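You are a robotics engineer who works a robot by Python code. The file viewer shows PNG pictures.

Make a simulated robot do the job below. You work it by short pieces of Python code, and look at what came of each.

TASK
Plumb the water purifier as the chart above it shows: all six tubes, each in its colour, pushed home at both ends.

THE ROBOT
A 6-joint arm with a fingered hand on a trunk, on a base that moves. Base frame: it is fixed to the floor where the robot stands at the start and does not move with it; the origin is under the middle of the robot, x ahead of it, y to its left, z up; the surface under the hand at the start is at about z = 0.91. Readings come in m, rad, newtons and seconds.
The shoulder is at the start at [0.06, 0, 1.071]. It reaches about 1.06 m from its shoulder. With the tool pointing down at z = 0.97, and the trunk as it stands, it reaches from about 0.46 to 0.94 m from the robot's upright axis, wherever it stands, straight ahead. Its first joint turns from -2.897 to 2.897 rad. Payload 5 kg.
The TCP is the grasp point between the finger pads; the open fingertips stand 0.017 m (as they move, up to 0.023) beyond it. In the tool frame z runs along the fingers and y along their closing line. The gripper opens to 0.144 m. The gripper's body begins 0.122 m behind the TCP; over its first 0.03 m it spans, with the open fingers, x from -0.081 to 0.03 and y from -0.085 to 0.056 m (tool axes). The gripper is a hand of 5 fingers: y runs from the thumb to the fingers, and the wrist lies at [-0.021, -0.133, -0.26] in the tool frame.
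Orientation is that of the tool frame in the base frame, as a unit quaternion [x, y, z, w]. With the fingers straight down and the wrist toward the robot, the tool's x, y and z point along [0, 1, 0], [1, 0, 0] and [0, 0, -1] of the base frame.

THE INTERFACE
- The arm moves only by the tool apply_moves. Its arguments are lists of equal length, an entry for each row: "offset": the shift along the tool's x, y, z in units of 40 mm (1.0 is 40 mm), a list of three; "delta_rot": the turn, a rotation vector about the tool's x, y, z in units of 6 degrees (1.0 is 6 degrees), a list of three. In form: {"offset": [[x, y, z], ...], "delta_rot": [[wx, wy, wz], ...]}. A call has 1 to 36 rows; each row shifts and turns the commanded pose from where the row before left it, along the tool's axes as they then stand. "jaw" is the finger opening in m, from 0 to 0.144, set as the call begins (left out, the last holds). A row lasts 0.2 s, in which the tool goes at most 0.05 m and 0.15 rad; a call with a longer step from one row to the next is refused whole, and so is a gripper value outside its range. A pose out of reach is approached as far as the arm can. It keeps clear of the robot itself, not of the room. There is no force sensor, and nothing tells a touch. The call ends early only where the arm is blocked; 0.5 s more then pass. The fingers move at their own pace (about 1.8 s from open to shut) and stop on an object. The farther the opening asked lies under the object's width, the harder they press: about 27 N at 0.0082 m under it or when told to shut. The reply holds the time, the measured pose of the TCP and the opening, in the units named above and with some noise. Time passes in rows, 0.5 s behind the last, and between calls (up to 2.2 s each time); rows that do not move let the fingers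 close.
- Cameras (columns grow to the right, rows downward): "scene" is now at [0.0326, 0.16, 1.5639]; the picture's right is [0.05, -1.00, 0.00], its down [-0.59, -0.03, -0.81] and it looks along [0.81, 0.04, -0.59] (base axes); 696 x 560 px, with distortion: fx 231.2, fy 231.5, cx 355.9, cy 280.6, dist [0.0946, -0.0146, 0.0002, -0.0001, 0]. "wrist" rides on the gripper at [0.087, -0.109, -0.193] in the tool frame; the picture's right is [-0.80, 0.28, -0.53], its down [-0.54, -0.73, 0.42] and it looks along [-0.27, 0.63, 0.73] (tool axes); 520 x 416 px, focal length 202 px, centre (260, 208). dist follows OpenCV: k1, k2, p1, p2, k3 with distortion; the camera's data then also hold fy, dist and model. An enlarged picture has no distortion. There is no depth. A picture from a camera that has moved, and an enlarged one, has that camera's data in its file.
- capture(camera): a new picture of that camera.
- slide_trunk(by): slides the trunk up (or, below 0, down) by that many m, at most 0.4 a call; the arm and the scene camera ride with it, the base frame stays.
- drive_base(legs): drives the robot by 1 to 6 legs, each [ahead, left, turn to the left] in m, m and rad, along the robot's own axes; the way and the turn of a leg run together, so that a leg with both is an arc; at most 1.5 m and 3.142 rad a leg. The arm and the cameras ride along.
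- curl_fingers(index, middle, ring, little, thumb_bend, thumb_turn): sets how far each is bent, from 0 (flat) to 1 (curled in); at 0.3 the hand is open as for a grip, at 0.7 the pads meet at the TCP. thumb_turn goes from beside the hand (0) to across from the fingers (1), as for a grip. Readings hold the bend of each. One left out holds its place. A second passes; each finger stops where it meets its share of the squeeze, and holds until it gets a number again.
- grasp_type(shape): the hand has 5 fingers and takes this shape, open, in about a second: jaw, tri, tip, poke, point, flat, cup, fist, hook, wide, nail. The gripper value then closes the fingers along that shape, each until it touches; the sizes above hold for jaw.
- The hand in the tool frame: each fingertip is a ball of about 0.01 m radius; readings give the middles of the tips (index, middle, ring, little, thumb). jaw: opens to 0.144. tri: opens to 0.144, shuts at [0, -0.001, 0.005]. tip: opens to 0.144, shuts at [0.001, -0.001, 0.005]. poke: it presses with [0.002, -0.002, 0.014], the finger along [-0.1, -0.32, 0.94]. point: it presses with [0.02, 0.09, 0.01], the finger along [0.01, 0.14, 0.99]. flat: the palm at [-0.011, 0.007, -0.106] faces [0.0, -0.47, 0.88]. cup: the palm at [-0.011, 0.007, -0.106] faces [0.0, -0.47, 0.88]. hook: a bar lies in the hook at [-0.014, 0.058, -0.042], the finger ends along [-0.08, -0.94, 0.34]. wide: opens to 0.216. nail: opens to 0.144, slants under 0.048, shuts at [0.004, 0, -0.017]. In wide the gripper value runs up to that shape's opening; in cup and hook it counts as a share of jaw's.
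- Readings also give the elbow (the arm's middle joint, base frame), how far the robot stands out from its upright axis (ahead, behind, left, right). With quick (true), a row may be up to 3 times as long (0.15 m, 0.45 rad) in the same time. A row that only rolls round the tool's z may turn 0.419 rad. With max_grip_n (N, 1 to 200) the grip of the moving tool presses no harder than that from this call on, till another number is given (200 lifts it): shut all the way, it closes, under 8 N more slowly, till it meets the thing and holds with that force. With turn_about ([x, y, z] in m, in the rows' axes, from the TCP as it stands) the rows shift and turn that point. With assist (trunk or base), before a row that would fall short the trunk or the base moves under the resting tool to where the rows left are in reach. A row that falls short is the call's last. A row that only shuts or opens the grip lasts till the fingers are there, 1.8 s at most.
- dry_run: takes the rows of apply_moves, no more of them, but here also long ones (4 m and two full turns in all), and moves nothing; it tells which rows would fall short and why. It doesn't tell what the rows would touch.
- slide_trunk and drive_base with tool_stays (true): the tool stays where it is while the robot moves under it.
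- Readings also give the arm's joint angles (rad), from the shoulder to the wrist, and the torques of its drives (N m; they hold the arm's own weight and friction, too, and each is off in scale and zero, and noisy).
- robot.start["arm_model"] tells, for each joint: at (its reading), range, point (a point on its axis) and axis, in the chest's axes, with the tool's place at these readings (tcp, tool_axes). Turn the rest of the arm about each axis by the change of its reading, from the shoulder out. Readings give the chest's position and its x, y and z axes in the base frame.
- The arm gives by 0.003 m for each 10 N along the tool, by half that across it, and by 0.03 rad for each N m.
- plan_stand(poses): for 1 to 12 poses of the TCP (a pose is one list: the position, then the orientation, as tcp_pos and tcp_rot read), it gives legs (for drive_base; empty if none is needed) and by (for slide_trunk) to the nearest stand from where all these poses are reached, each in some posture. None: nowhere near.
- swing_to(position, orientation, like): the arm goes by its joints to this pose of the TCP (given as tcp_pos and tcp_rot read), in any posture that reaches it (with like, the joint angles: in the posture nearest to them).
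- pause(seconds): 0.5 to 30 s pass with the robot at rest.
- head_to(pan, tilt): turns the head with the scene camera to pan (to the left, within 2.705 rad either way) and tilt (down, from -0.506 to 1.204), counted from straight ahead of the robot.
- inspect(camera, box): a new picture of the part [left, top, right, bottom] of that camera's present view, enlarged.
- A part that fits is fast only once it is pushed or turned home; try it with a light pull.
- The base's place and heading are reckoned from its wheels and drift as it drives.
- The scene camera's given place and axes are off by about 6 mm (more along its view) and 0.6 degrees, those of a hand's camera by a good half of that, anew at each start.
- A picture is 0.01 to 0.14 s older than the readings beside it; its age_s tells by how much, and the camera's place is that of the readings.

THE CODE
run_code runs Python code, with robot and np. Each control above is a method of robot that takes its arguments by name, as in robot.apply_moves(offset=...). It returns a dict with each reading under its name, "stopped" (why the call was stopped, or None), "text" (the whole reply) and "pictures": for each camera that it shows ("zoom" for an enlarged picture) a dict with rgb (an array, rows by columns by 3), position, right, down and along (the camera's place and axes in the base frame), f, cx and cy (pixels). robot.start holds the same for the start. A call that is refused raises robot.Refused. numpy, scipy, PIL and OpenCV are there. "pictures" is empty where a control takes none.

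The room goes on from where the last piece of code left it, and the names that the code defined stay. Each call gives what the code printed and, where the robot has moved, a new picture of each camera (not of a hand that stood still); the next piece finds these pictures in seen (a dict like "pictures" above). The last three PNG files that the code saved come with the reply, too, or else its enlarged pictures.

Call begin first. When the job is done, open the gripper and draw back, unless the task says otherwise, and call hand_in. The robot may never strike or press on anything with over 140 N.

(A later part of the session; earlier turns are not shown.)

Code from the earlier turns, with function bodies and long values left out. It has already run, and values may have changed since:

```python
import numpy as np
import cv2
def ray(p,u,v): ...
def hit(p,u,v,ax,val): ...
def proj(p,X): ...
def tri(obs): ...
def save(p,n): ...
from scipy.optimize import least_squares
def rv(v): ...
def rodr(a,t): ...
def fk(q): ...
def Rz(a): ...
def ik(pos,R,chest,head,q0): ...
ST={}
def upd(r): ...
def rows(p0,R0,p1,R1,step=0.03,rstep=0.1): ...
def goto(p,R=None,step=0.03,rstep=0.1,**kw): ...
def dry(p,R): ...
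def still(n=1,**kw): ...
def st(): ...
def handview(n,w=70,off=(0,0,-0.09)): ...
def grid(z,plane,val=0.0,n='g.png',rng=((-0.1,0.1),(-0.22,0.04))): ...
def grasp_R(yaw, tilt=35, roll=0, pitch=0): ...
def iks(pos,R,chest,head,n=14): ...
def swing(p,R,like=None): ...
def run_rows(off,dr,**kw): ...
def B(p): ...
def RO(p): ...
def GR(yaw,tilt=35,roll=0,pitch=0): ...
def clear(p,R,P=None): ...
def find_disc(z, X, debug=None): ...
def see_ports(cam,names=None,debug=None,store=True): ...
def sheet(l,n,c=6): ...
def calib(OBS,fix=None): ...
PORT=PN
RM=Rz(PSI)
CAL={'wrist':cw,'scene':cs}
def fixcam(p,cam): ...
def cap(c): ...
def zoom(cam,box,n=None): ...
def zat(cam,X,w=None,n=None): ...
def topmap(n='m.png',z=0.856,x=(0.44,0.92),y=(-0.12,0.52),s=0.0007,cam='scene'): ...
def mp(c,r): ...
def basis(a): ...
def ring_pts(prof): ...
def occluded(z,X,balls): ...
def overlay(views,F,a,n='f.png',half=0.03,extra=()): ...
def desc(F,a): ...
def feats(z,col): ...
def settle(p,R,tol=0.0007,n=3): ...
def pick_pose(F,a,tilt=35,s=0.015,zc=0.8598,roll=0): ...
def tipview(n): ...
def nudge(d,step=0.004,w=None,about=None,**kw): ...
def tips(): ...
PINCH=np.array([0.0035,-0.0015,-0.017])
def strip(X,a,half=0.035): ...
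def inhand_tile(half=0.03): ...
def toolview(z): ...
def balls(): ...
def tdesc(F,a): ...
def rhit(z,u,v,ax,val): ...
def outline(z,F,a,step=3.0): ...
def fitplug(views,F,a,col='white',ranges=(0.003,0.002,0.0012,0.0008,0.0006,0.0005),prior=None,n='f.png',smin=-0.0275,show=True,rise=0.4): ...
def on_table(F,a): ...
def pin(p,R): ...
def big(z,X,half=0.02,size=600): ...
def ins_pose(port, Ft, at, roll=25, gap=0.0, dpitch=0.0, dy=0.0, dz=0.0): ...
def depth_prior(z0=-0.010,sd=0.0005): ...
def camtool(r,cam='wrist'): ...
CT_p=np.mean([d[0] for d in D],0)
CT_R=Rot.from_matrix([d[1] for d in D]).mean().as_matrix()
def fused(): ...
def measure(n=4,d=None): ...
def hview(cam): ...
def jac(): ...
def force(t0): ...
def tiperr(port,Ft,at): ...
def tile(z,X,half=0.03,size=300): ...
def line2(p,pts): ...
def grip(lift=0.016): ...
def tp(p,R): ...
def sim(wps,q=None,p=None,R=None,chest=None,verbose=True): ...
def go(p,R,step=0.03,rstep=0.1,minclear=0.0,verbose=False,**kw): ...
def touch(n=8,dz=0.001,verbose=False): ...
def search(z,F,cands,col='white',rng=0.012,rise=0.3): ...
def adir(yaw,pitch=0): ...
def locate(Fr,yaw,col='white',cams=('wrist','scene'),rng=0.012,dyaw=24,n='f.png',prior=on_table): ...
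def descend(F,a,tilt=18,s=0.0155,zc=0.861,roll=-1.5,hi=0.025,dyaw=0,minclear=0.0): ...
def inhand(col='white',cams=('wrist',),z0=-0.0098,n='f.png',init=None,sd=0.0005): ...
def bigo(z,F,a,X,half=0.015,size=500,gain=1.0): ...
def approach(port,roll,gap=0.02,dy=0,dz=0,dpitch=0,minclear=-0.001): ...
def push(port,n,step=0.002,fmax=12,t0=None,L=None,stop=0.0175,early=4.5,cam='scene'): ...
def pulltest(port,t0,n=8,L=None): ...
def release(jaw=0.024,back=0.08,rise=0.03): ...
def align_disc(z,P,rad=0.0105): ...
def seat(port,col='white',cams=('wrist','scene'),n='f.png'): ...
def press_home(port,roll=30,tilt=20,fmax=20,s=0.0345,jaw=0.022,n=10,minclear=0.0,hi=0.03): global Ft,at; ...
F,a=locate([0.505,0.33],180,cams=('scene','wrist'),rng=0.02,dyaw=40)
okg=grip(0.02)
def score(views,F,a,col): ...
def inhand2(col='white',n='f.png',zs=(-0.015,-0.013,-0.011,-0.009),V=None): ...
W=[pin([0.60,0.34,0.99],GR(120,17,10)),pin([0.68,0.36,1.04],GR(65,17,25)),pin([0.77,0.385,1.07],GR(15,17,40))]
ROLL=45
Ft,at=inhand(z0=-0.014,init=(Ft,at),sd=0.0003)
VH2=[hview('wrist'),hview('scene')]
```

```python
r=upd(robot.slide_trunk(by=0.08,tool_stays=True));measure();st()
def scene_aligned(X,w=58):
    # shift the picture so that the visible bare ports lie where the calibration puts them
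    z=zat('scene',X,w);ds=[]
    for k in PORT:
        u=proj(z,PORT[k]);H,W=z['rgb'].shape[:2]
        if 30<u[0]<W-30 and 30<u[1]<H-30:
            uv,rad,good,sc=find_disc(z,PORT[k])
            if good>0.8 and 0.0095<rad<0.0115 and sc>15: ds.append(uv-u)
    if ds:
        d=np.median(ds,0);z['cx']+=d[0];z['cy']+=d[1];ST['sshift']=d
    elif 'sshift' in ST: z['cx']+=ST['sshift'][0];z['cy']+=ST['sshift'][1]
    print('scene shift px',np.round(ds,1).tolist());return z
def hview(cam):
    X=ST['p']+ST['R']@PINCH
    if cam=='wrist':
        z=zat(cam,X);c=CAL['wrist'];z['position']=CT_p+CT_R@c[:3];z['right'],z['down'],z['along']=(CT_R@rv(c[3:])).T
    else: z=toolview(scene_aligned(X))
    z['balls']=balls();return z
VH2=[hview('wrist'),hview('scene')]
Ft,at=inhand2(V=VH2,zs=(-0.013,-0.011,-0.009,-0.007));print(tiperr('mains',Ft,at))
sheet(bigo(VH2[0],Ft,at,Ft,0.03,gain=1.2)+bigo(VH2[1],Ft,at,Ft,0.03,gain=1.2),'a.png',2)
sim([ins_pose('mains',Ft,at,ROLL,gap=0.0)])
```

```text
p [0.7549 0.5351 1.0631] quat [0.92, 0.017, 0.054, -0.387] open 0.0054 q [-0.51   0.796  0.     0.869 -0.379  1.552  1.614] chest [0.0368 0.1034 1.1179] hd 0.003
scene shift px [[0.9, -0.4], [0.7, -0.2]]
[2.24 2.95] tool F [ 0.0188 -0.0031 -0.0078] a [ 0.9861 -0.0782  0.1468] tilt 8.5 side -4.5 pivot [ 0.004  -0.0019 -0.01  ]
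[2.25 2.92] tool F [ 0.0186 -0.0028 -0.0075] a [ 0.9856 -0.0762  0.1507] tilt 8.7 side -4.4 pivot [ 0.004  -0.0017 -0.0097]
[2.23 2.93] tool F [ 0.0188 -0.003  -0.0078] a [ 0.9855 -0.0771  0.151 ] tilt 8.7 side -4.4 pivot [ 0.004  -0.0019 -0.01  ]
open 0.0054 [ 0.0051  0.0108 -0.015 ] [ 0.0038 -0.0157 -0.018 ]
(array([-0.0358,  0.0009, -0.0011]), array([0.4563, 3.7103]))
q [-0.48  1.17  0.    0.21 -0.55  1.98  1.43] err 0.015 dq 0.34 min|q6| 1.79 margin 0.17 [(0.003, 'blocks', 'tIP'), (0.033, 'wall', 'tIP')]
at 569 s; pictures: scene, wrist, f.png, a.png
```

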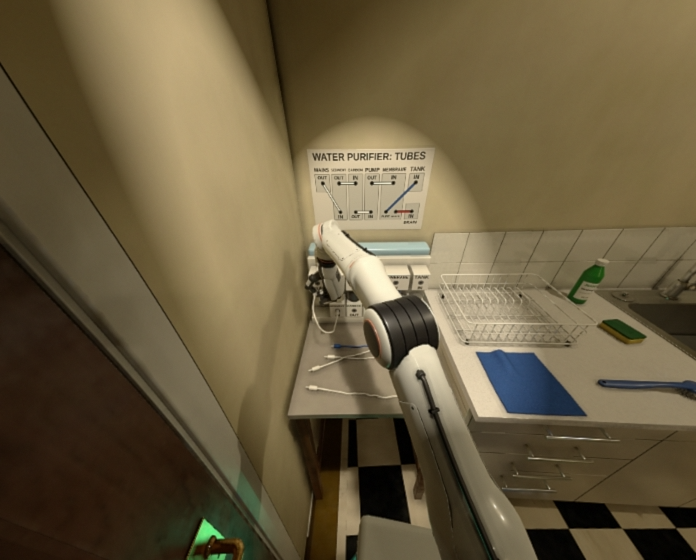

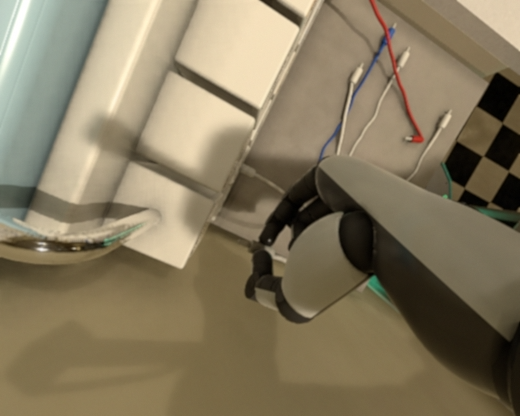

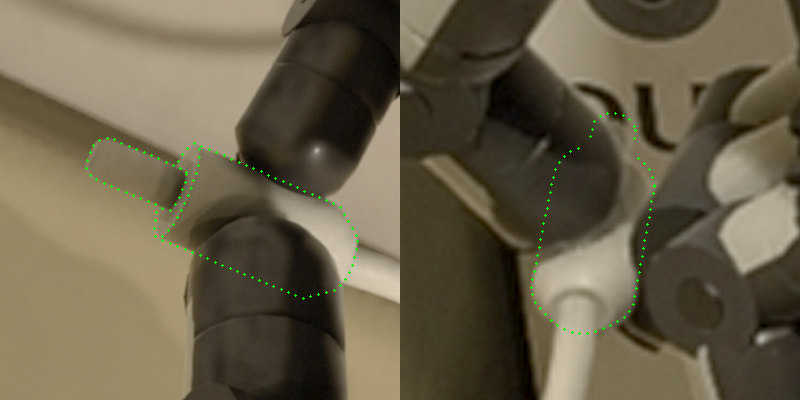

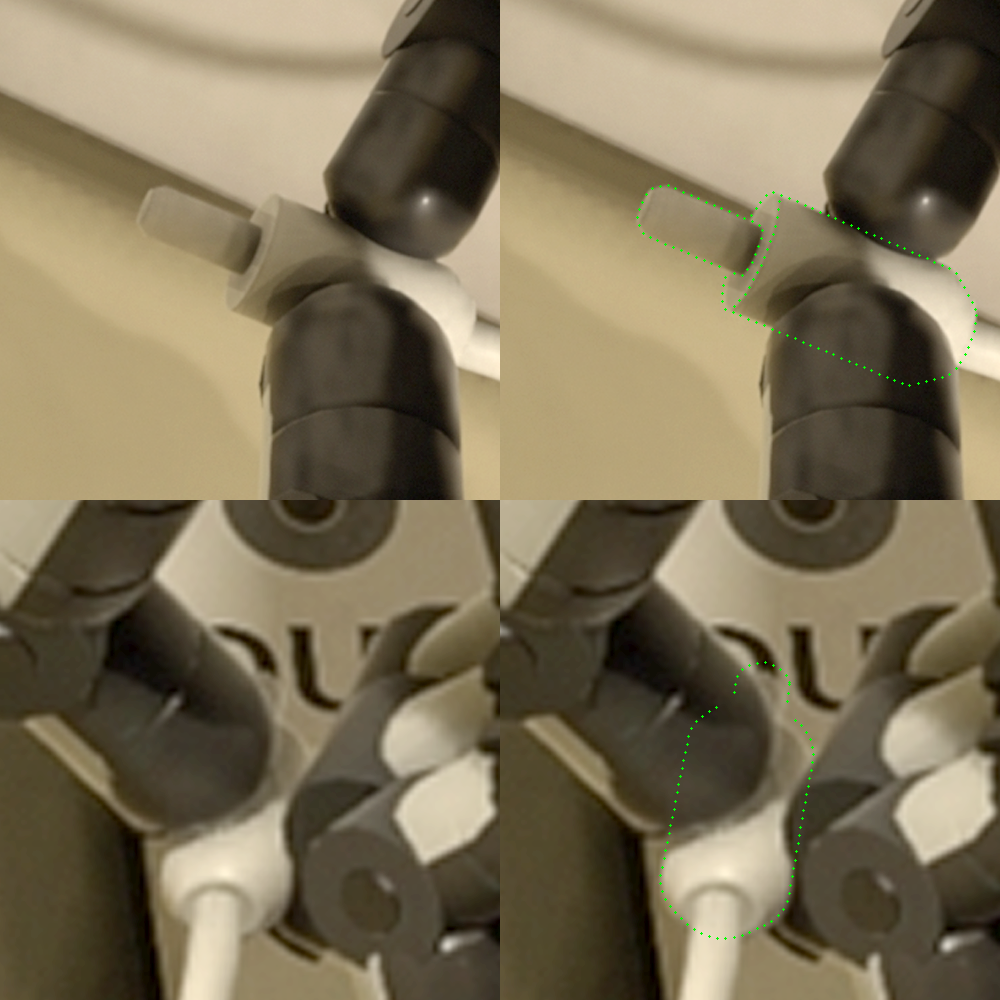

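```python
PORT0={k:v.copy() for k,v in PORT.items()}
def port_obs(cam,names=None):
    p=cap(cam);H,W=p['rgb'].shape[:2];out=[]
    for k in (names or PORT):
        if k in DONE: continue
        X=PORT[k];d=X-p['position']
        if d@p['along']<0.05 or (d@RM[:,0])/np.linalg.norm(d)<0.2: continue
        u=proj(p,X)
        if not(15<u[0]<W-15 and 15<u[1]<H-15): continue
        z=zat(cam,X);uv,rad,good,sc=find_disc(z,X)
        if good>0.8 and 0.0095<rad<0.0115 and sc>15: out.append((k,z,uv))
    return out
DONE={'drain','sedin'}
def register(obs,apply=True):
    c=np.mean([PORT[k] for k,_,_ in obs],0)
    def mv(x,X): return c+Rz(x[2])@(X-c)+B([x[0],x[1],0])
    def res(x): return np.r_[np.ravel([(proj(z,mv(x,PORT[k]))-uv)/z['f']*((PORT[k]-z['position'])@z['along'])/0.0003 for k,z,uv in obs]),x[2]/0.003]
    s=least_squares(res,np.zeros(3),x_scale=1e-3);print('register',[k for k,_,_ in obs],(s.x*1000).round(2),'rms mm %.2f'%(0.3*np.sqrt(np.mean(s.fun**2))))
    if apply:
        for k in PORT: PORT[k]=mv(s.x,PORT[k])
    return s.x
x0=register(port_obs('scene'),False)
nudge(B([-0.015,0,0]))
r=upd(robot.drive_base(legs=[[0.06,0.008,0]],tool_stays=True));print(r['stopped'],r['robot x, y, heading']);measure();st()
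x1=register(port_obs('scene'),False)
sim([ins_pose('mains',Ft,at,ROLL,gap=0.0)])
```

```text
register ['mains', 'membin', 'tank', 'carbout'] [ 0.05 -0.52 -1.25] rms mm 0.06
None [0.0965, 0.1138, 0.002]
p [0.7414 0.5323 1.0638] quat [0.922, 0.017, 0.052, -0.383] open 0.0055 q [-0.555  0.548  0.     1.267 -0.318  1.367  1.721] chest [0.0978 0.1113 1.1197] hd 0.002
register ['carbin', 'carbout', 'pumpin'] [ 1.36 -0.91 -0.15] rms mm 0.04
q [-0.51  0.83  0.    0.81 -0.41  1.67  1.58] err 0.000 dq 0.18 min|q6| 1.45 margin 0.77 [(0.003, 'blocks', 'tIP'), (0.033, 'wall', 'tIP')]
at 576 s; pictures: scene, wrist, 1614_zoom.png, 1616_zoom.png, 1618_zoom.png
```

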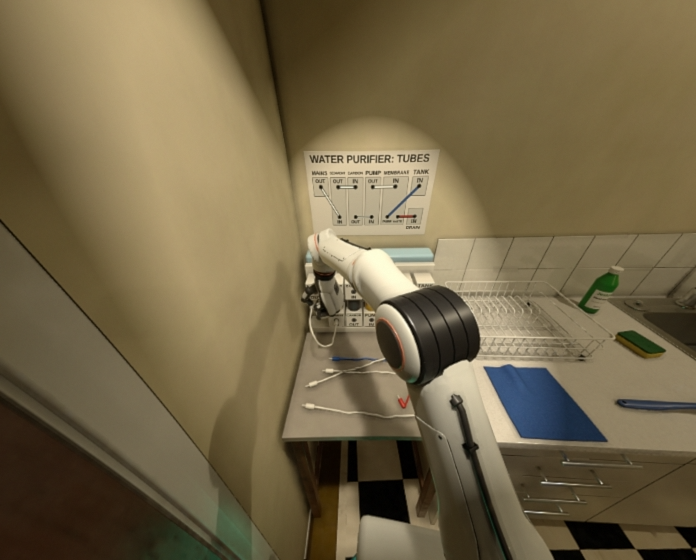

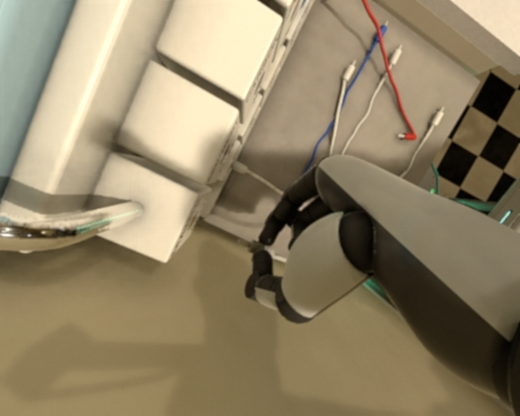

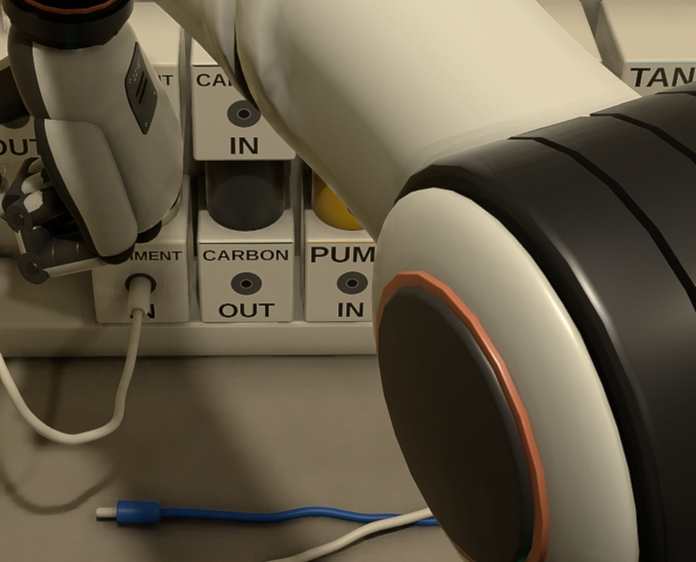

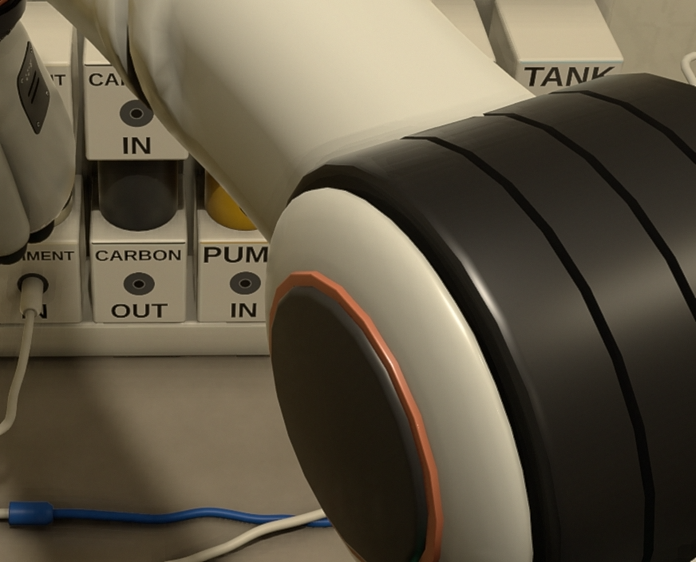

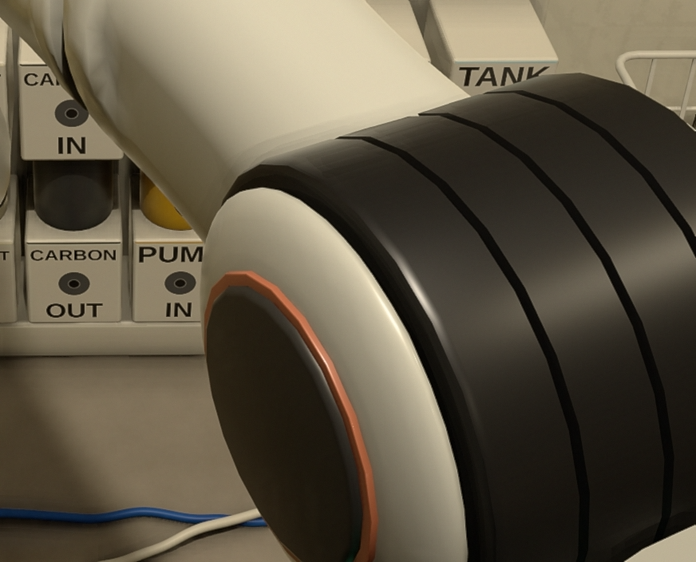

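```python
def wfix(z):
    c=CAL['wrist'];z=dict(z);z['position']=ST['p']+ST['R']@(CT_p+CT_R@c[:3]);z['right'],z['down'],z['along']=(ST['R']@CT_R@rv(c[3:])).T;return z
def wreg(apply=False,names=None):
    obs=[(k,wfix(z),uv) for k,z,uv in port_obs('wrist',names)]
    if not obs: print('no ports seen');return None
    for k,z,uv in obs:
        o,d=ray(z,*uv);X=o+d*((PORT[k]-o)@d);print(' ',k,(RO(X-PORT[k])*1000).round(1))
    return register(obs,apply)
go(*ins_pose('mains',Ft,at,ROLL,gap=0.105,dpitch=-5),step=0.01,rstep=0.04,verbose=True);measure(6)
wreg()
go(*ins_pose('mains',Ft,at,ROLL,gap=0.04),step=0.01,rstep=0.04,verbose=True);measure(4)
VH2=[hview('wrist'),hview('scene')]
Ft,at=inhand2(V=VH2,zs=(-0.011,-0.009));print(tiperr('mains',Ft,at))
sheet(bigo(VH2[0],Ft,at,Ft,0.03,gain=1.2)+bigo(VH2[1],Ft,at,Ft,0.03,gain=1.2),'a.png',2)
```

```text
q [-0.59  0.42  0.    1.47 -0.29  1.24  1.8 ] err 0.000 dq 0.11 min|q6| 1.24 margin 1.09 [(0.033, 'wall', 'tIP'), (0.09, 'blocks', 'itip')]
  mains [ 3.4 -0.5  1. ]
  sedout [ 2.9 -0.5  1. ]
  carbin [ 2.5 -0.6  1.1]
register ['mains', 'sedout', 'carbin'] [ 3.29 -0.64 -2.87] rms mm 0.28
q [-0.53  0.67  0.    1.07 -0.35  1.54  1.65] err 0.000 dq 0.15 min|q6| 1.33 margin 1.03 [(0.033, 'wall', 'tIP'), (0.043, 'blocks', 'tIP')]
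scene shift px [[1.8, -1.8], [1.6, -1.2], [1.4, -1.5]]
[1.93 2.84] tool F [ 0.0189 -0.0019 -0.0066] a [ 0.9825 -0.0282  0.184 ] tilt 10.6 side -1.6 pivot [ 0.004  -0.0015 -0.0094]
[1.95 2.78] tool F [ 0.0188 -0.0019 -0.0066] a [ 0.9851 -0.0356  0.1683] tilt 9.7 side -2.0 pivot [ 0.004  -0.0014 -0.0091]
[1.94 2.72] tool F [ 0.0187 -0.0019 -0.0065] a [ 0.986  -0.0374  0.1625] tilt 9.4 side -2.1 pivot [ 0.004  -0.0013 -0.0089]
open 0.0057 [ 0.0054  0.0119 -0.0161] [ 0.0046 -0.0159 -0.0174]
(array([-0.0265, -0.0001, -0.0025]), array([-0.4582, -3.1364]))
at 589 s; pictures: scene, wrist, f.png, a.png
```

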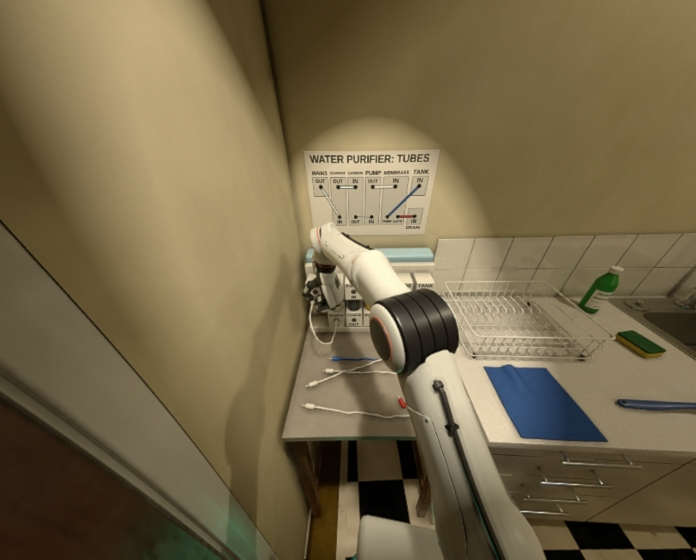

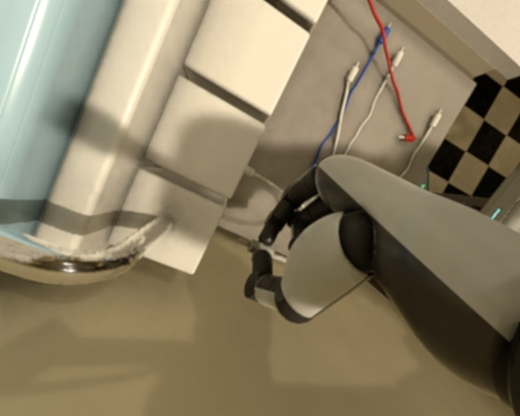

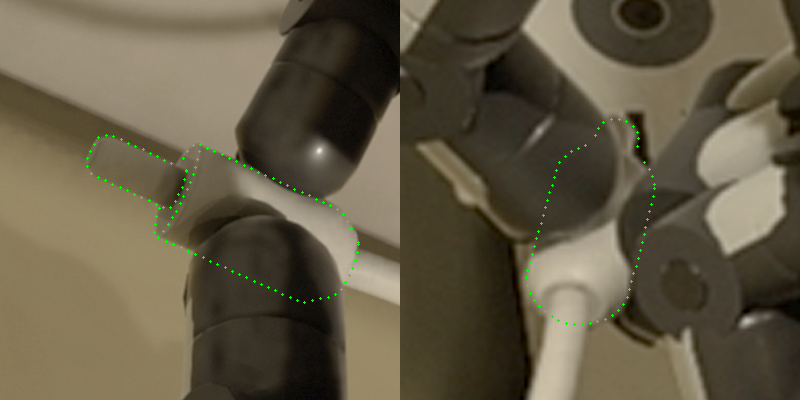

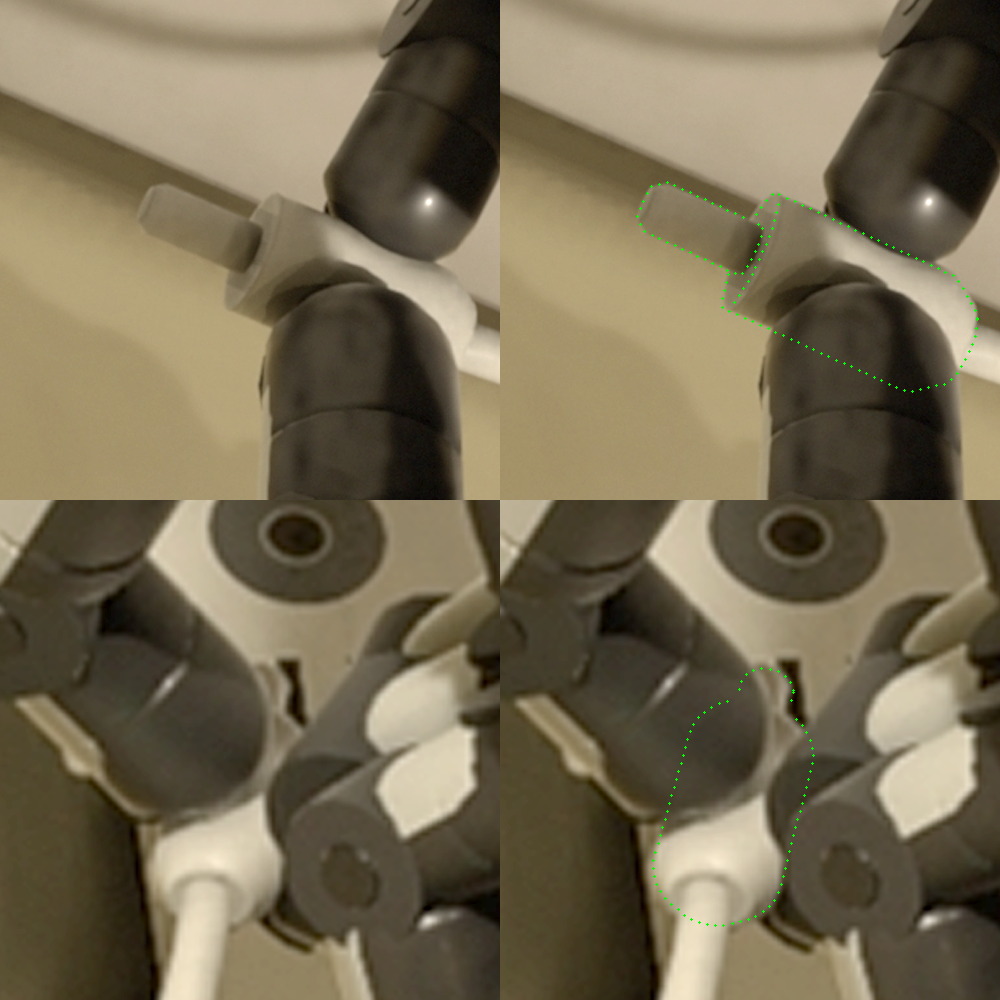

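```python
for k in PORT: PORT[k]=PORT[k]+B([0.0025,-0.0007,0])
VH2=[hview('wrist'),hview('scene')]
Ft,at=inhand2(V=VH2,zs=(-0.011,-0.009));print(tiperr('mains',Ft,at))
t0=approach('mains',ROLL,minclear=-0.002)
ST['p'],ST['R']=fused();print(tiperr('mains',Ft,at))
VH2=[hview('wrist'),hview('scene')]
sheet(bigo(VH2[0],Ft,at,Ft,0.03,gain=1.2)+bigo(VH2[1],Ft,at,Ft,0.03,gain=1.2),'a.png',2)
```

```text
scene shift px [[0.2, 0.6], [0.5, 1.1], [0.4, 1.0]]
[2.1  2.74] tool F [ 0.0194 -0.0028 -0.0082] a [ 0.987  -0.0539  0.1512] tilt 8.7 side -3.1 pivot [ 0.004  -0.002  -0.0106]
[2.09 2.74] tool F [ 0.0194 -0.0028 -0.0082] a [ 0.9867 -0.0542  0.153 ] tilt 8.8 side -3.1 pivot [ 0.004  -0.002  -0.0106]
[2.1  2.73] tool F [ 0.0194 -0.0028 -0.0082] a [ 0.9868 -0.0543  0.1527] tilt 8.8 side -3.1 pivot [ 0.004  -0.002  -0.0106]
open 0.0057 [ 0.0054  0.0119 -0.0161] [ 0.0046 -0.0159 -0.0174]
(array([-0.0286, -0.0001, -0.0001]), array([-0.7699, -0.7562]))
before [-5.8  0.4  0.3] [-0.2 -0.2]
(array([-0.0038, -0.0007,  0.0007]), array([-0.2577, -0.1256]))
scene shift px [[0.3, 1.0]]
at 596 s; pictures: scene, wrist, f.png, a.png
```

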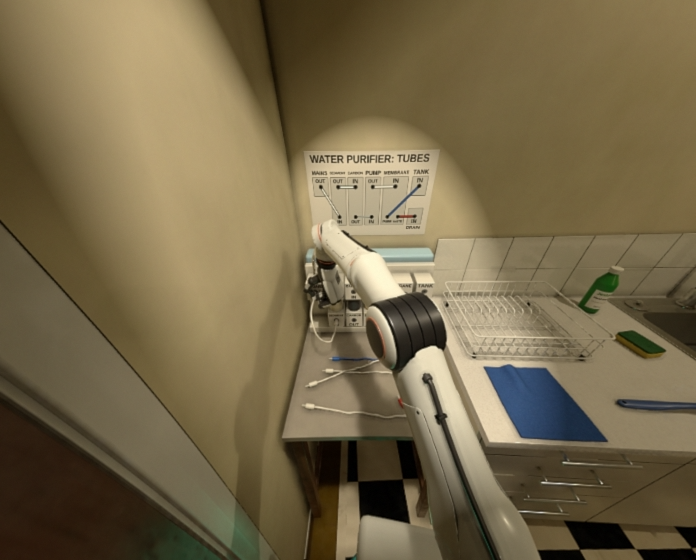

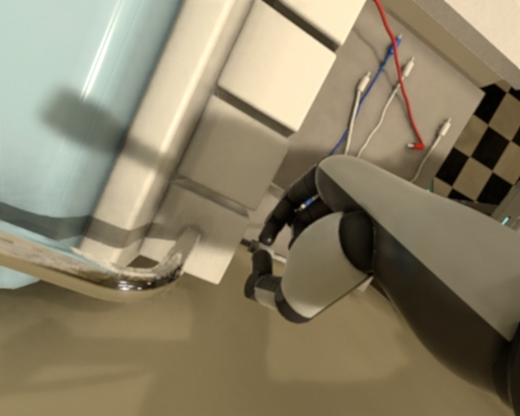

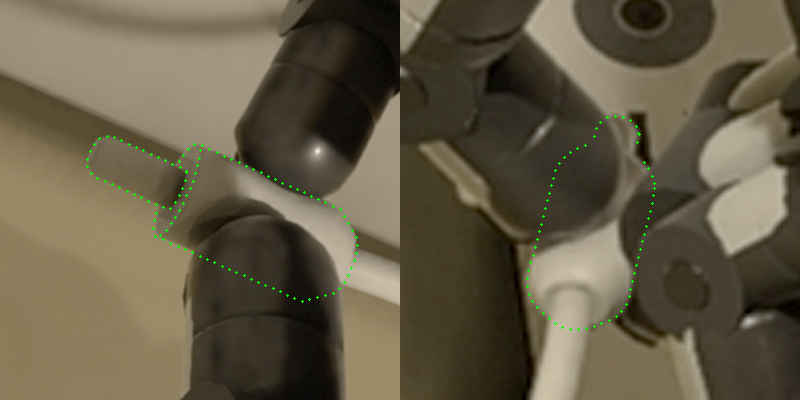

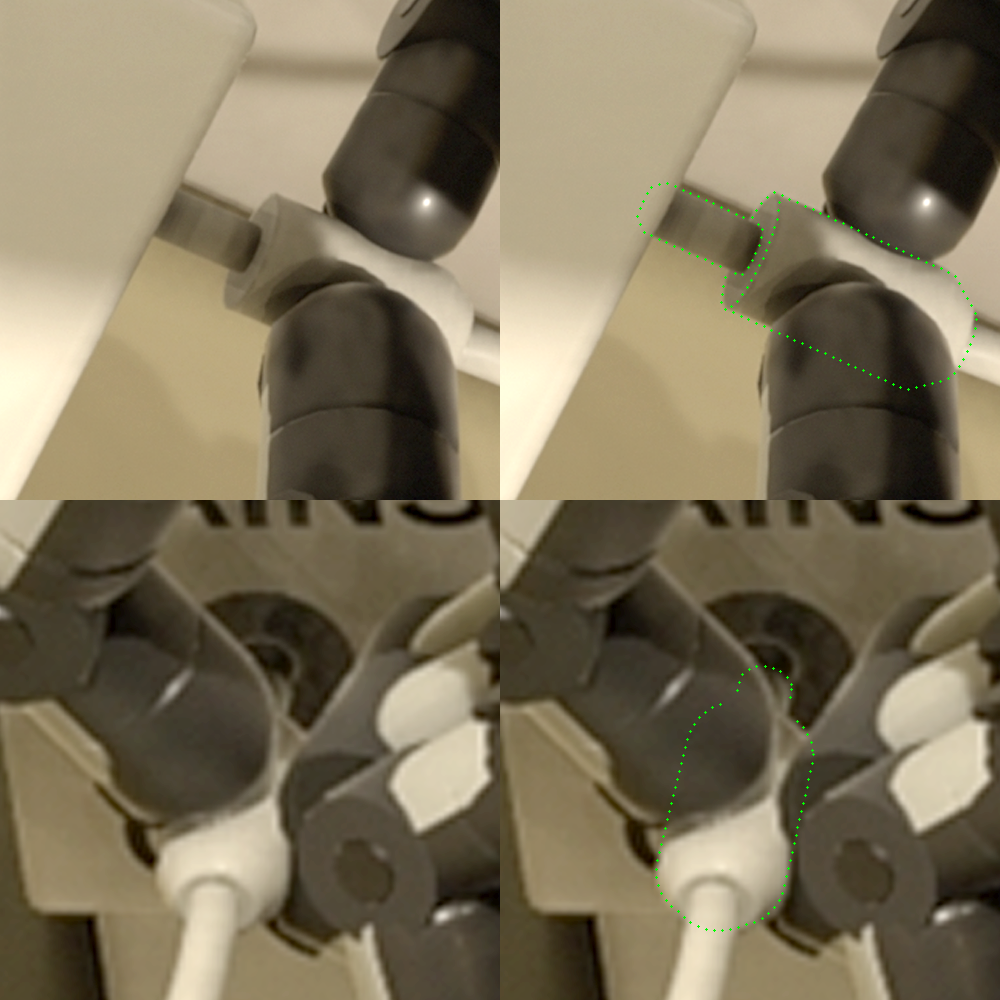

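```python
nudge(B([0.001,0,0.0004]))
L=[];e,f=push('mains',10,t0=t0,L=L,fmax=14,stop=0.0145);sheet(L,'a.png',4)
```

```text
0 tip mm [ 0.2 -0.6  0.8] F [-0.5 -0.5  0.8] 0.0057 [ 0.0054  0.0119 -0.0161] [ 0.0046 -0.0159 -0.0174]
1 tip mm [ 1.7 -0.2  0.4] F [-0.4 -0.2  0.8] 0.0057 [ 0.0054  0.0119 -0.0161] [ 0.0046 -0.0159 -0.0174]
2 tip mm [3.7 0.5 0.7] F [ 0.6 -0.8  0.5] 0.0053 [ 0.0053  0.0118 -0.0143] [ 0.0046 -0.0159 -0.0174]
3 tip mm [ 5.8 -0.3  1.1] F [ 1.3 -0.2 -0.3] 0.0037 [ 0.0053  0.0105 -0.0154] [ 0.0038 -0.0156 -0.0178]
4 tip mm [7.3 0.  0.7] F [ 2.4 -0.3 -0.5] 0.0042 [ 0.0053  0.0105 -0.0154] [ 0.0038 -0.0156 -0.0178]
5 tip mm [8.4 0.  0.3] F [ 3.4 -0.4  0.8] 0.0041 [ 0.0053  0.0105 -0.0154] [ 0.0038 -0.0156 -0.0178]
6 tip mm [10.3  0.4  1. ] F [6.1 0.6 1.1] 0.0041 [ 0.0053  0.0105 -0.0154] [ 0.0038 -0.0156 -0.0178]
7 tip mm [12.  -0.6  0.2] F [8.3 0.4 1.5] 0.0041 [ 0.0053  0.0105 -0.0154] [ 0.0028 -0.0147 -0.0177]
8 tip mm [13.6 -0.2  1.1] F [10.2  0.8  1.1] 0.0041 [ 0.0053  0.0105 -0.0154] [ 0.0028 -0.0147 -0.0177]
9 tip mm [17.4 -0.9 -0.2] F [7.9 0.5 0.7] 0.0042 [ 0.0053  0.0105 -0.0154] [ 0.0028 -0.0147 -0.0177]
at 606 s; pictures: scene, wrist, a.png
```

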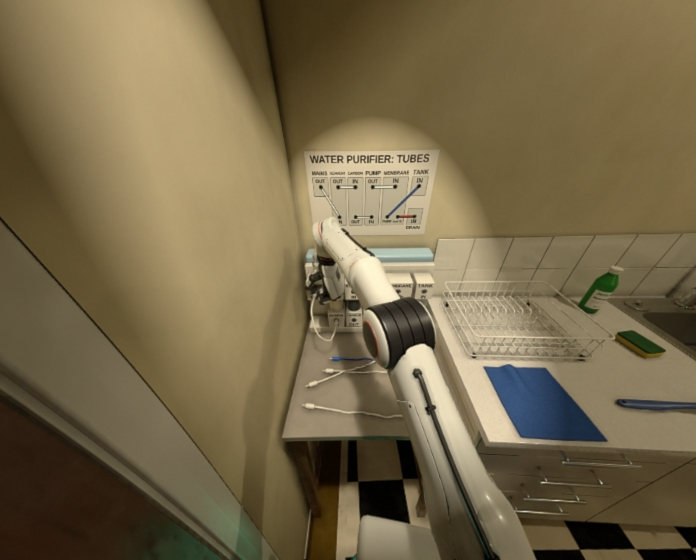

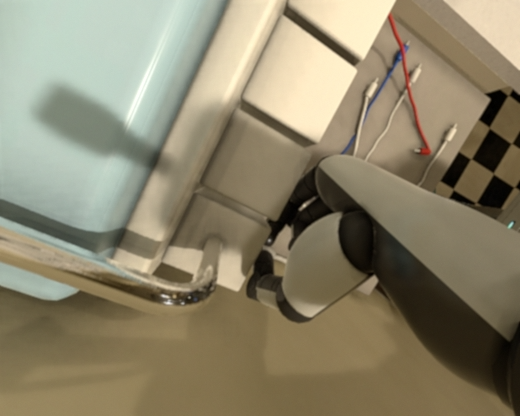

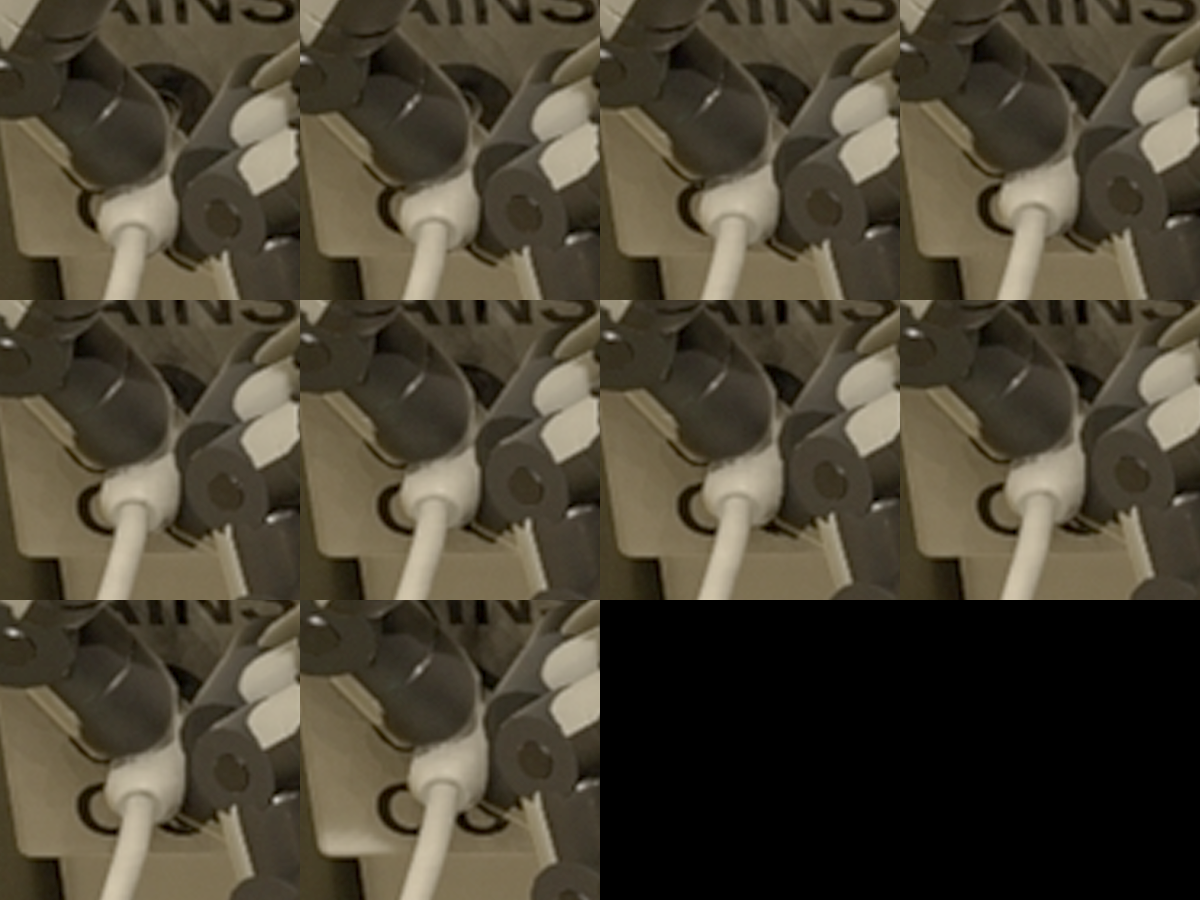

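```python
def shoulder(port,f_now=0,fmax=19,s=0.0345,jaw=0.02,n=10):
    global Ft,at
    if f_now>1: nudge(B([-0.0003*f_now,0,0]))
    r=still(3,jaw=jaw,max_grip_n=5);print('open',r['opening'],*tips())
    at=ST['R'].T@RM[:,0];Ft=np.array([0.004,-0.0022,-0.0148])+s*at
    ST['p'],ST['R']=fused();e,an=tiperr(port,Ft,at);nudge(B([0.011-e[0],0,0]),step=0.006);measure(2)
    e,an=tiperr(port,Ft,at);nudge(B([0.0115-e[0],-e[1],-e[2]]));t0=np.array(still(1)['joint torques'])
    r=still(3,jaw=0.0,max_grip_n=15);print('shut',r['opening'],*tips(),force(t0).round(1))
    e,f=push(port,n,step=0.0015,t0=t0,fmax=fmax,stop=0.022,early=99)
    nudge(B([-0.00038*f[0],0,0]));print('unloaded',force(t0).round(1));return t0
t0=shoulder('mains',f[0])
release(jaw=0.022,back=0.05,rise=0.05)
go(*pin([0.74,0.30,1.17],GR(30,30,40)),verbose=True);still(2)
DONE.add('mains');seat('mains')
```

```text
open 0.0221 [ 0.0038  0.0211 -0.0161] [ 0.0029 -0.0223 -0.0178]
shut 0.0001 [ 0.0076  0.0081 -0.0145] [ 0.0034 -0.0107 -0.0167] [2.5 0.2 0.4]
0 tip mm [11.5  0.8  0.3] F [ 3.2 -0.1 -0.1] 0.0001 [ 0.0049  0.0081 -0.0152] [ 0.0034 -0.0115 -0.0173]
1 tip mm [11.3 -0.3  0. ] F [ 5.9 -0.4 -0.2] 0.0001 [ 0.0049  0.0081 -0.0152] [ 0.0031 -0.0115 -0.0179]
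2 tip mm [12.   0.1 -0.8] F [ 8.7 -0.4 -0.1] 0.0001 [ 0.0049  0.0081 -0.0152] [ 0.0031 -0.0115 -0.0179]
3 tip mm [13.5  0.8 -0.4] F [11.3 -0.  -0.3] 0.0001 [ 0.0049  0.0081 -0.0152] [ 0.0031 -0.0115 -0.0179]
4 tip mm [14.2  0.8  0.2] F [14.6  0.2  0.1] 0.0001 [ 0.0049  0.0081 -0.0152] [ 0.0031 -0.0115 -0.0179]
5 tip mm [14.9  0.4 -0.1] F [17.   0.9  0.1] 0.0001 [ 0.0049  0.0081 -0.0152] [ 0.0031 -0.0115 -0.0179]
6 tip mm [14.3  0.8 -0.2] F [20.5  1.8  0.2] 0.0001 [ 0.0049  0.0081 -0.0152] [ 0.0019 -0.0118 -0.0175]
unloaded [ 5.5 -0.9 -1.5]
released 0.0225 [ 0.004   0.0215 -0.0153] [ 0.0028 -0.0224 -0.0181]
q [-0.4   0.07  0.    1.74 -0.18  1.08  1.29] err 0.000 dq 0.12 min|q6| 1.08 margin 0.82 [(0.069, 'wall', 'tIP'), (0.101, 'blocks', 'iDIP')]
mains gap mm {'wrist': np.float64(0.7), 'scene': np.float64(0.9)}
at 629 s; pictures: scene, wrist, f.png
```

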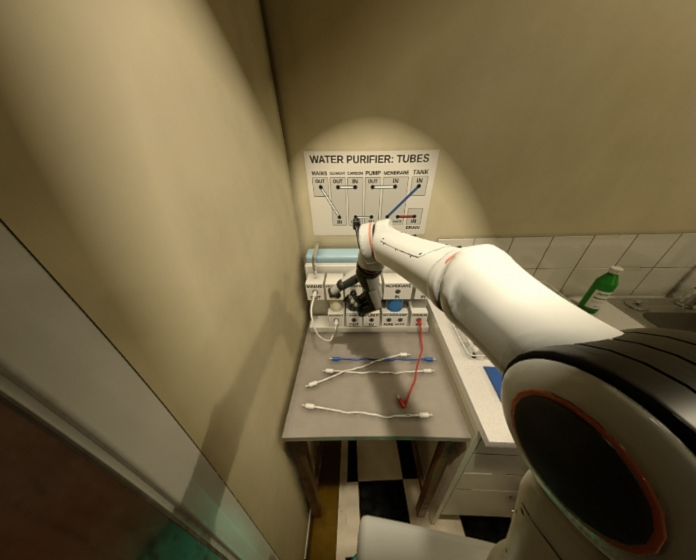

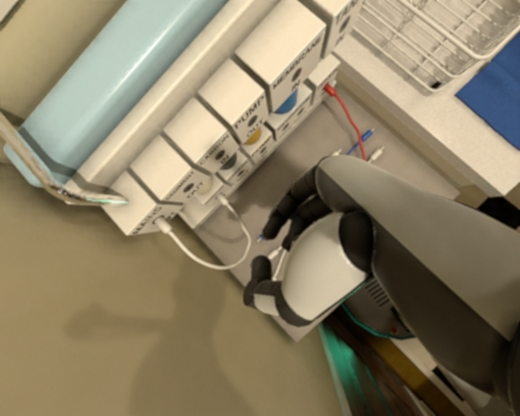

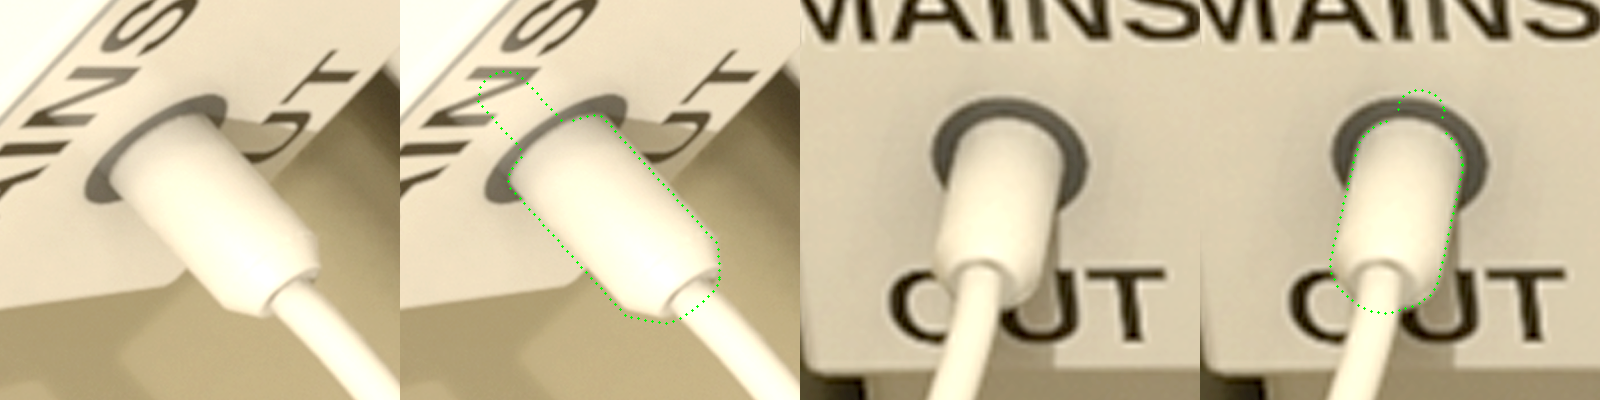

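```python
go(*pin([0.66,0.25,1.12],GR(70,25,15)))
W=[pin([0.66,0.36,0.95],GR(108,20,0)),pin([0.647,0.41,0.862],GR(110,18,0)),pin([0.70,0.33,1.05],GR(108,25,0)),pin([0.72,0.24,1.23],GR(95,40,10)),pin([0.60,0.22,1.23],GR(45,35,25)),pin([0.545,0.19,1.23],GR(0,35,35)),pin([0.54,0.19,1.16],GR(0,28,35)),pin([0.78,0.19,0.95],GR(0,12,30)),pin([0.875,0.19,0.93],GR(0,8,40))]
for dz in (-0.12,-0.2): print(dz);sim(W,chest=ST['chest']+[0,0,dz])
Ss=cap('scene');print(rhit(Ss,361,516,2,ST['chest'][2]-0.2))
```

```text
-0.12
q [-0.46  0.02  0.    2.1   0.57  0.51 -0.55] err 0.000 dq 0.26 min|q6| 0.51 margin 0.46 [(0.091, 'table', 'tIP'), (0.101, 'wall', 'iDIP')]
q [-0.59  0.18  0.    2.15  0.92  0.26 -0.77] err 0.000 dq 0.13 min|q6| 0.26 margin 0.42 [(0.003, 'table', 'itip'), (0.049, 'wall', 'iDIP')]
q [-0.33  0.02  0.    1.87  0.46  0.84 -0.6 ] err 0.000 dq 0.12 min|q6| 0.33 margin 0.44 [(0.026, 'table', 'itip'), (0.06, 'wall', 'iDIP')]
q [-0.07  0.05  0.    1.44  0.25  1.44 -0.37] err 0.000 dq 0.09 min|q6| 0.92 margin 0.75 [(0.104, 'blocks', 'lMCP'), (0.145, 'wall', 'iDIP')]
q [-0.31 -0.41  0.    1.79 -0.36  1.42  0.87] err 0.000 dq 0.14 min|q6| 1.31 margin 0.77 [(0.17, 'blocks', 'rPIP'), (0.213, 'plate', 'iPIP')]
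q [-0.6  -0.55  0.    1.88 -0.84  1.72  1.85] err 0.000 dq 0.12 min|q6| 1.43 margin 0.69 [(0.229, 'wall', 'tIP'), (0.281, 'blocks', 'iDIP')]
q [-0.53 -0.56  0.    2.02 -0.71  1.62  1.78] err 0.000 dq 0.05 min|q6| 1.62 margin 0.55 [(0.236, 'wall', 'j6'), (0.281, 'table', 'iDIP')]
q [-0.33  0.31  0.    1.62 -0.54  1.27  1.59] err 0.000 dq 0.09 min|q6| 1.27 margin 0.55 [(0.072, 'blocks', 'cam'), (0.074, 'table', 'iDIP')]
q [-0.22  0.63  0.    1.2  -0.37  1.42  1.32] err 0.000 dq 0.12 min|q6| 1.29 margin 1.04 [(-0.001, 'blocks', 'tbase'), (0.012, 'plate', 'cam')]
-0.2
q [-0.46 -0.06  0.    1.98  0.32  0.7  -0.38] err 0.000 dq 0.49 min|q6| 0.70 margin 0.58 [(0.091, 'table', 'tIP'), (0.101, 'wall', 'iDIP')]
q [-0.59  0.05  0.    2.08  0.42  0.43 -0.34] err 0.000 dq 0.07 min|q6| 0.43 margin 0.49 [(0.003, 'table', 'itip'), (0.049, 'wall', 'iDIP')]
q [-0.33 -0.01  0.    1.7   0.29  1.03 -0.49] err 0.000 dq 0.07 min|q6| 0.51 margin 0.52 [(0.026, 'table', 'itip'), (0.06, 'wall', 'iDIP')]
q [-0.07  0.12  0.    1.15  0.13  1.66 -0.32] err 0.000 dq 0.10 min|q6| 1.11 margin 0.92 [(0.104, 'blocks', 'lMCP'), (0.145, 'wall', 'iDIP')]
q [-0.31 -0.33  0.    1.52 -0.46  1.67  0.78] err 0.000 dq 0.13 min|q6| 1.54 margin 1.04 [(0.17, 'blocks', 'rPIP'), (0.213, 'plate', 'iPIP')]
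q [-0.6  -0.46  0.    1.6  -0.95  1.96  1.68] err 0.000 dq 0.11 min|q6| 1.67 margin 0.90 [(0.229, 'wall', 'tIP'), (0.281, 'blocks', 'iDIP')]
q [-0.53 -0.49  0.    1.78 -0.81  1.86  1.63] err 0.000 dq 0.06 min|q6| 1.86 margin 0.79 [(0.236, 'wall', 'j6'), (0.281, 'table', 'iDIP')]
q [-0.33  0.27  0.    1.47 -0.6   1.5   1.48] err 0.000 dq 0.08 min|q6| 1.50 margin 0.78 [(0.072, 'blocks', 'cam'), (0.074, 'table', 'iDIP')]
q [-0.22  0.61  0.    1.03 -0.46  1.66  1.23] err 0.000 dq 0.13 min|q6| 1.52 margin 1.00 [(-0.001, 'blocks', 'tbase'), (0.012, 'plate', 'cam')]
[0.32   0.2492 0.9178]
at 631 s; pictures: scene, wrist
```

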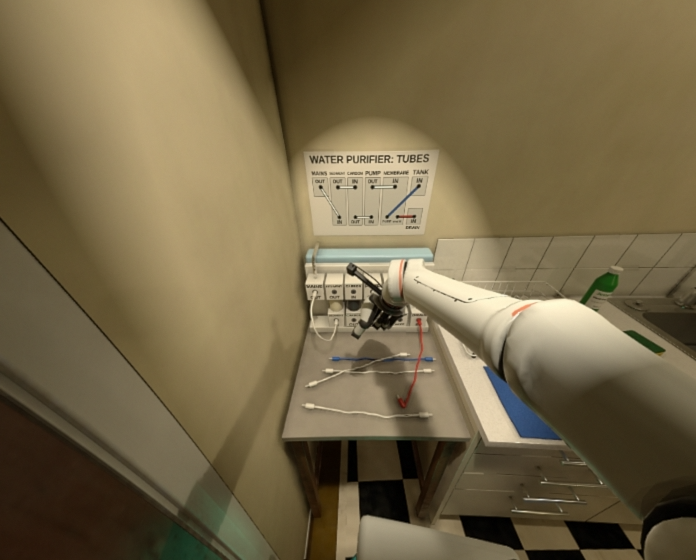

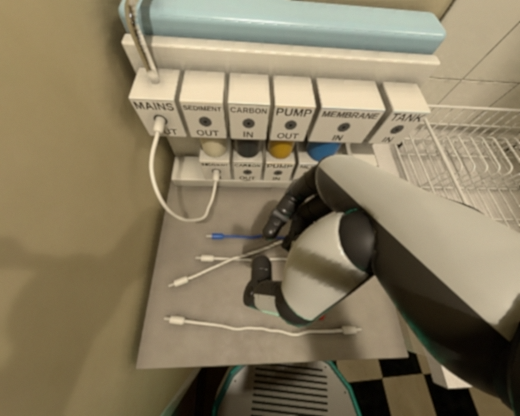

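```python
r=upd(robot.slide_trunk(by=-0.17,tool_stays=True));st()
OB2=[]
def collect(p,R):
    go(p,R);measure(6);o=[(k,wfix(z),uv) for k,z,uv in port_obs('wrist')];OB2.extend(o)
    print([(k,(RO(ray(z,*uv)[0]+ray(z,*uv)[1]*((PORT[k]-z['position'])@ray(z,*uv)[1])-PORT[k])*1000).round(1).tolist()) for k,z,uv in o])
collect(*pin([0.72,0.15,0.98],GR(0,30,30)))
collect(*pin([0.74,0.13,0.97],GR(30,30,50)))
collect(*pin([0.72,0.20,0.97],GR(90,20,0)))
register(OB2,True)
go(*pin([0.665,0.37,0.93],GR(108,20,0)));still(2,jaw=0.026,max_grip_n=5)
F,a=locate([0.645,0.422],110)
```

```text
p [0.616  0.3446 1.105 ] quat [0.768, 0.589, 0.089, -0.236] open 0.0222 q [-0.318 -0.185  0.     1.719 -0.234  1.257  0.346] chest [0.0976 0.1104 0.949 ] hd 0.002
[('membin', [-0.2, 0.8, -0.7]), ('carbout', [-0.8, 1.1, -0.1]), ('pumpin', [-0.8, 1.2, -0.3]), ('pure', [-0.7, 1.1, -0.6]), ('waste', [-0.4, 1.0, -0.6])]
[('membin', [-0.8, 1.2, -0.4]), ('carbout', [-0.6, 0.7, 0.3]), ('pumpin', [-0.8, 0.9, 0.1]), ('pure', [-0.8, 0.9, -0.1]), ('waste', [-0.5, 0.7, -0.2])]
[('sedout', [-0.8, 2.1, 0.1]), ('carbin', [-0.3, 2.2, 0.1]), ('pumpout', [0.2, 1.9, 0.0]), ('membin', [0.6, 1.1, 0.2]), ('tank', [0.4, 0.3, 0.4]), ('carbout', [-0.4, 2.0, -0.1])]
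register ['membin', 'carbout', 'pumpin', 'pure', 'waste', 'membin', 'carbout', 'pumpin', 'pure', 'waste', 'sedout', 'carbin', 'pumpout', 'membin', 'tank', 'carbout'] [-0.79  1.3  -0.17] rms mm 0.43
F [0.6474 0.4242 0.8528] yaw 110.3 pitch -0.1 score 2.38
at 663 s; pictures: scene, wrist, f.png
```

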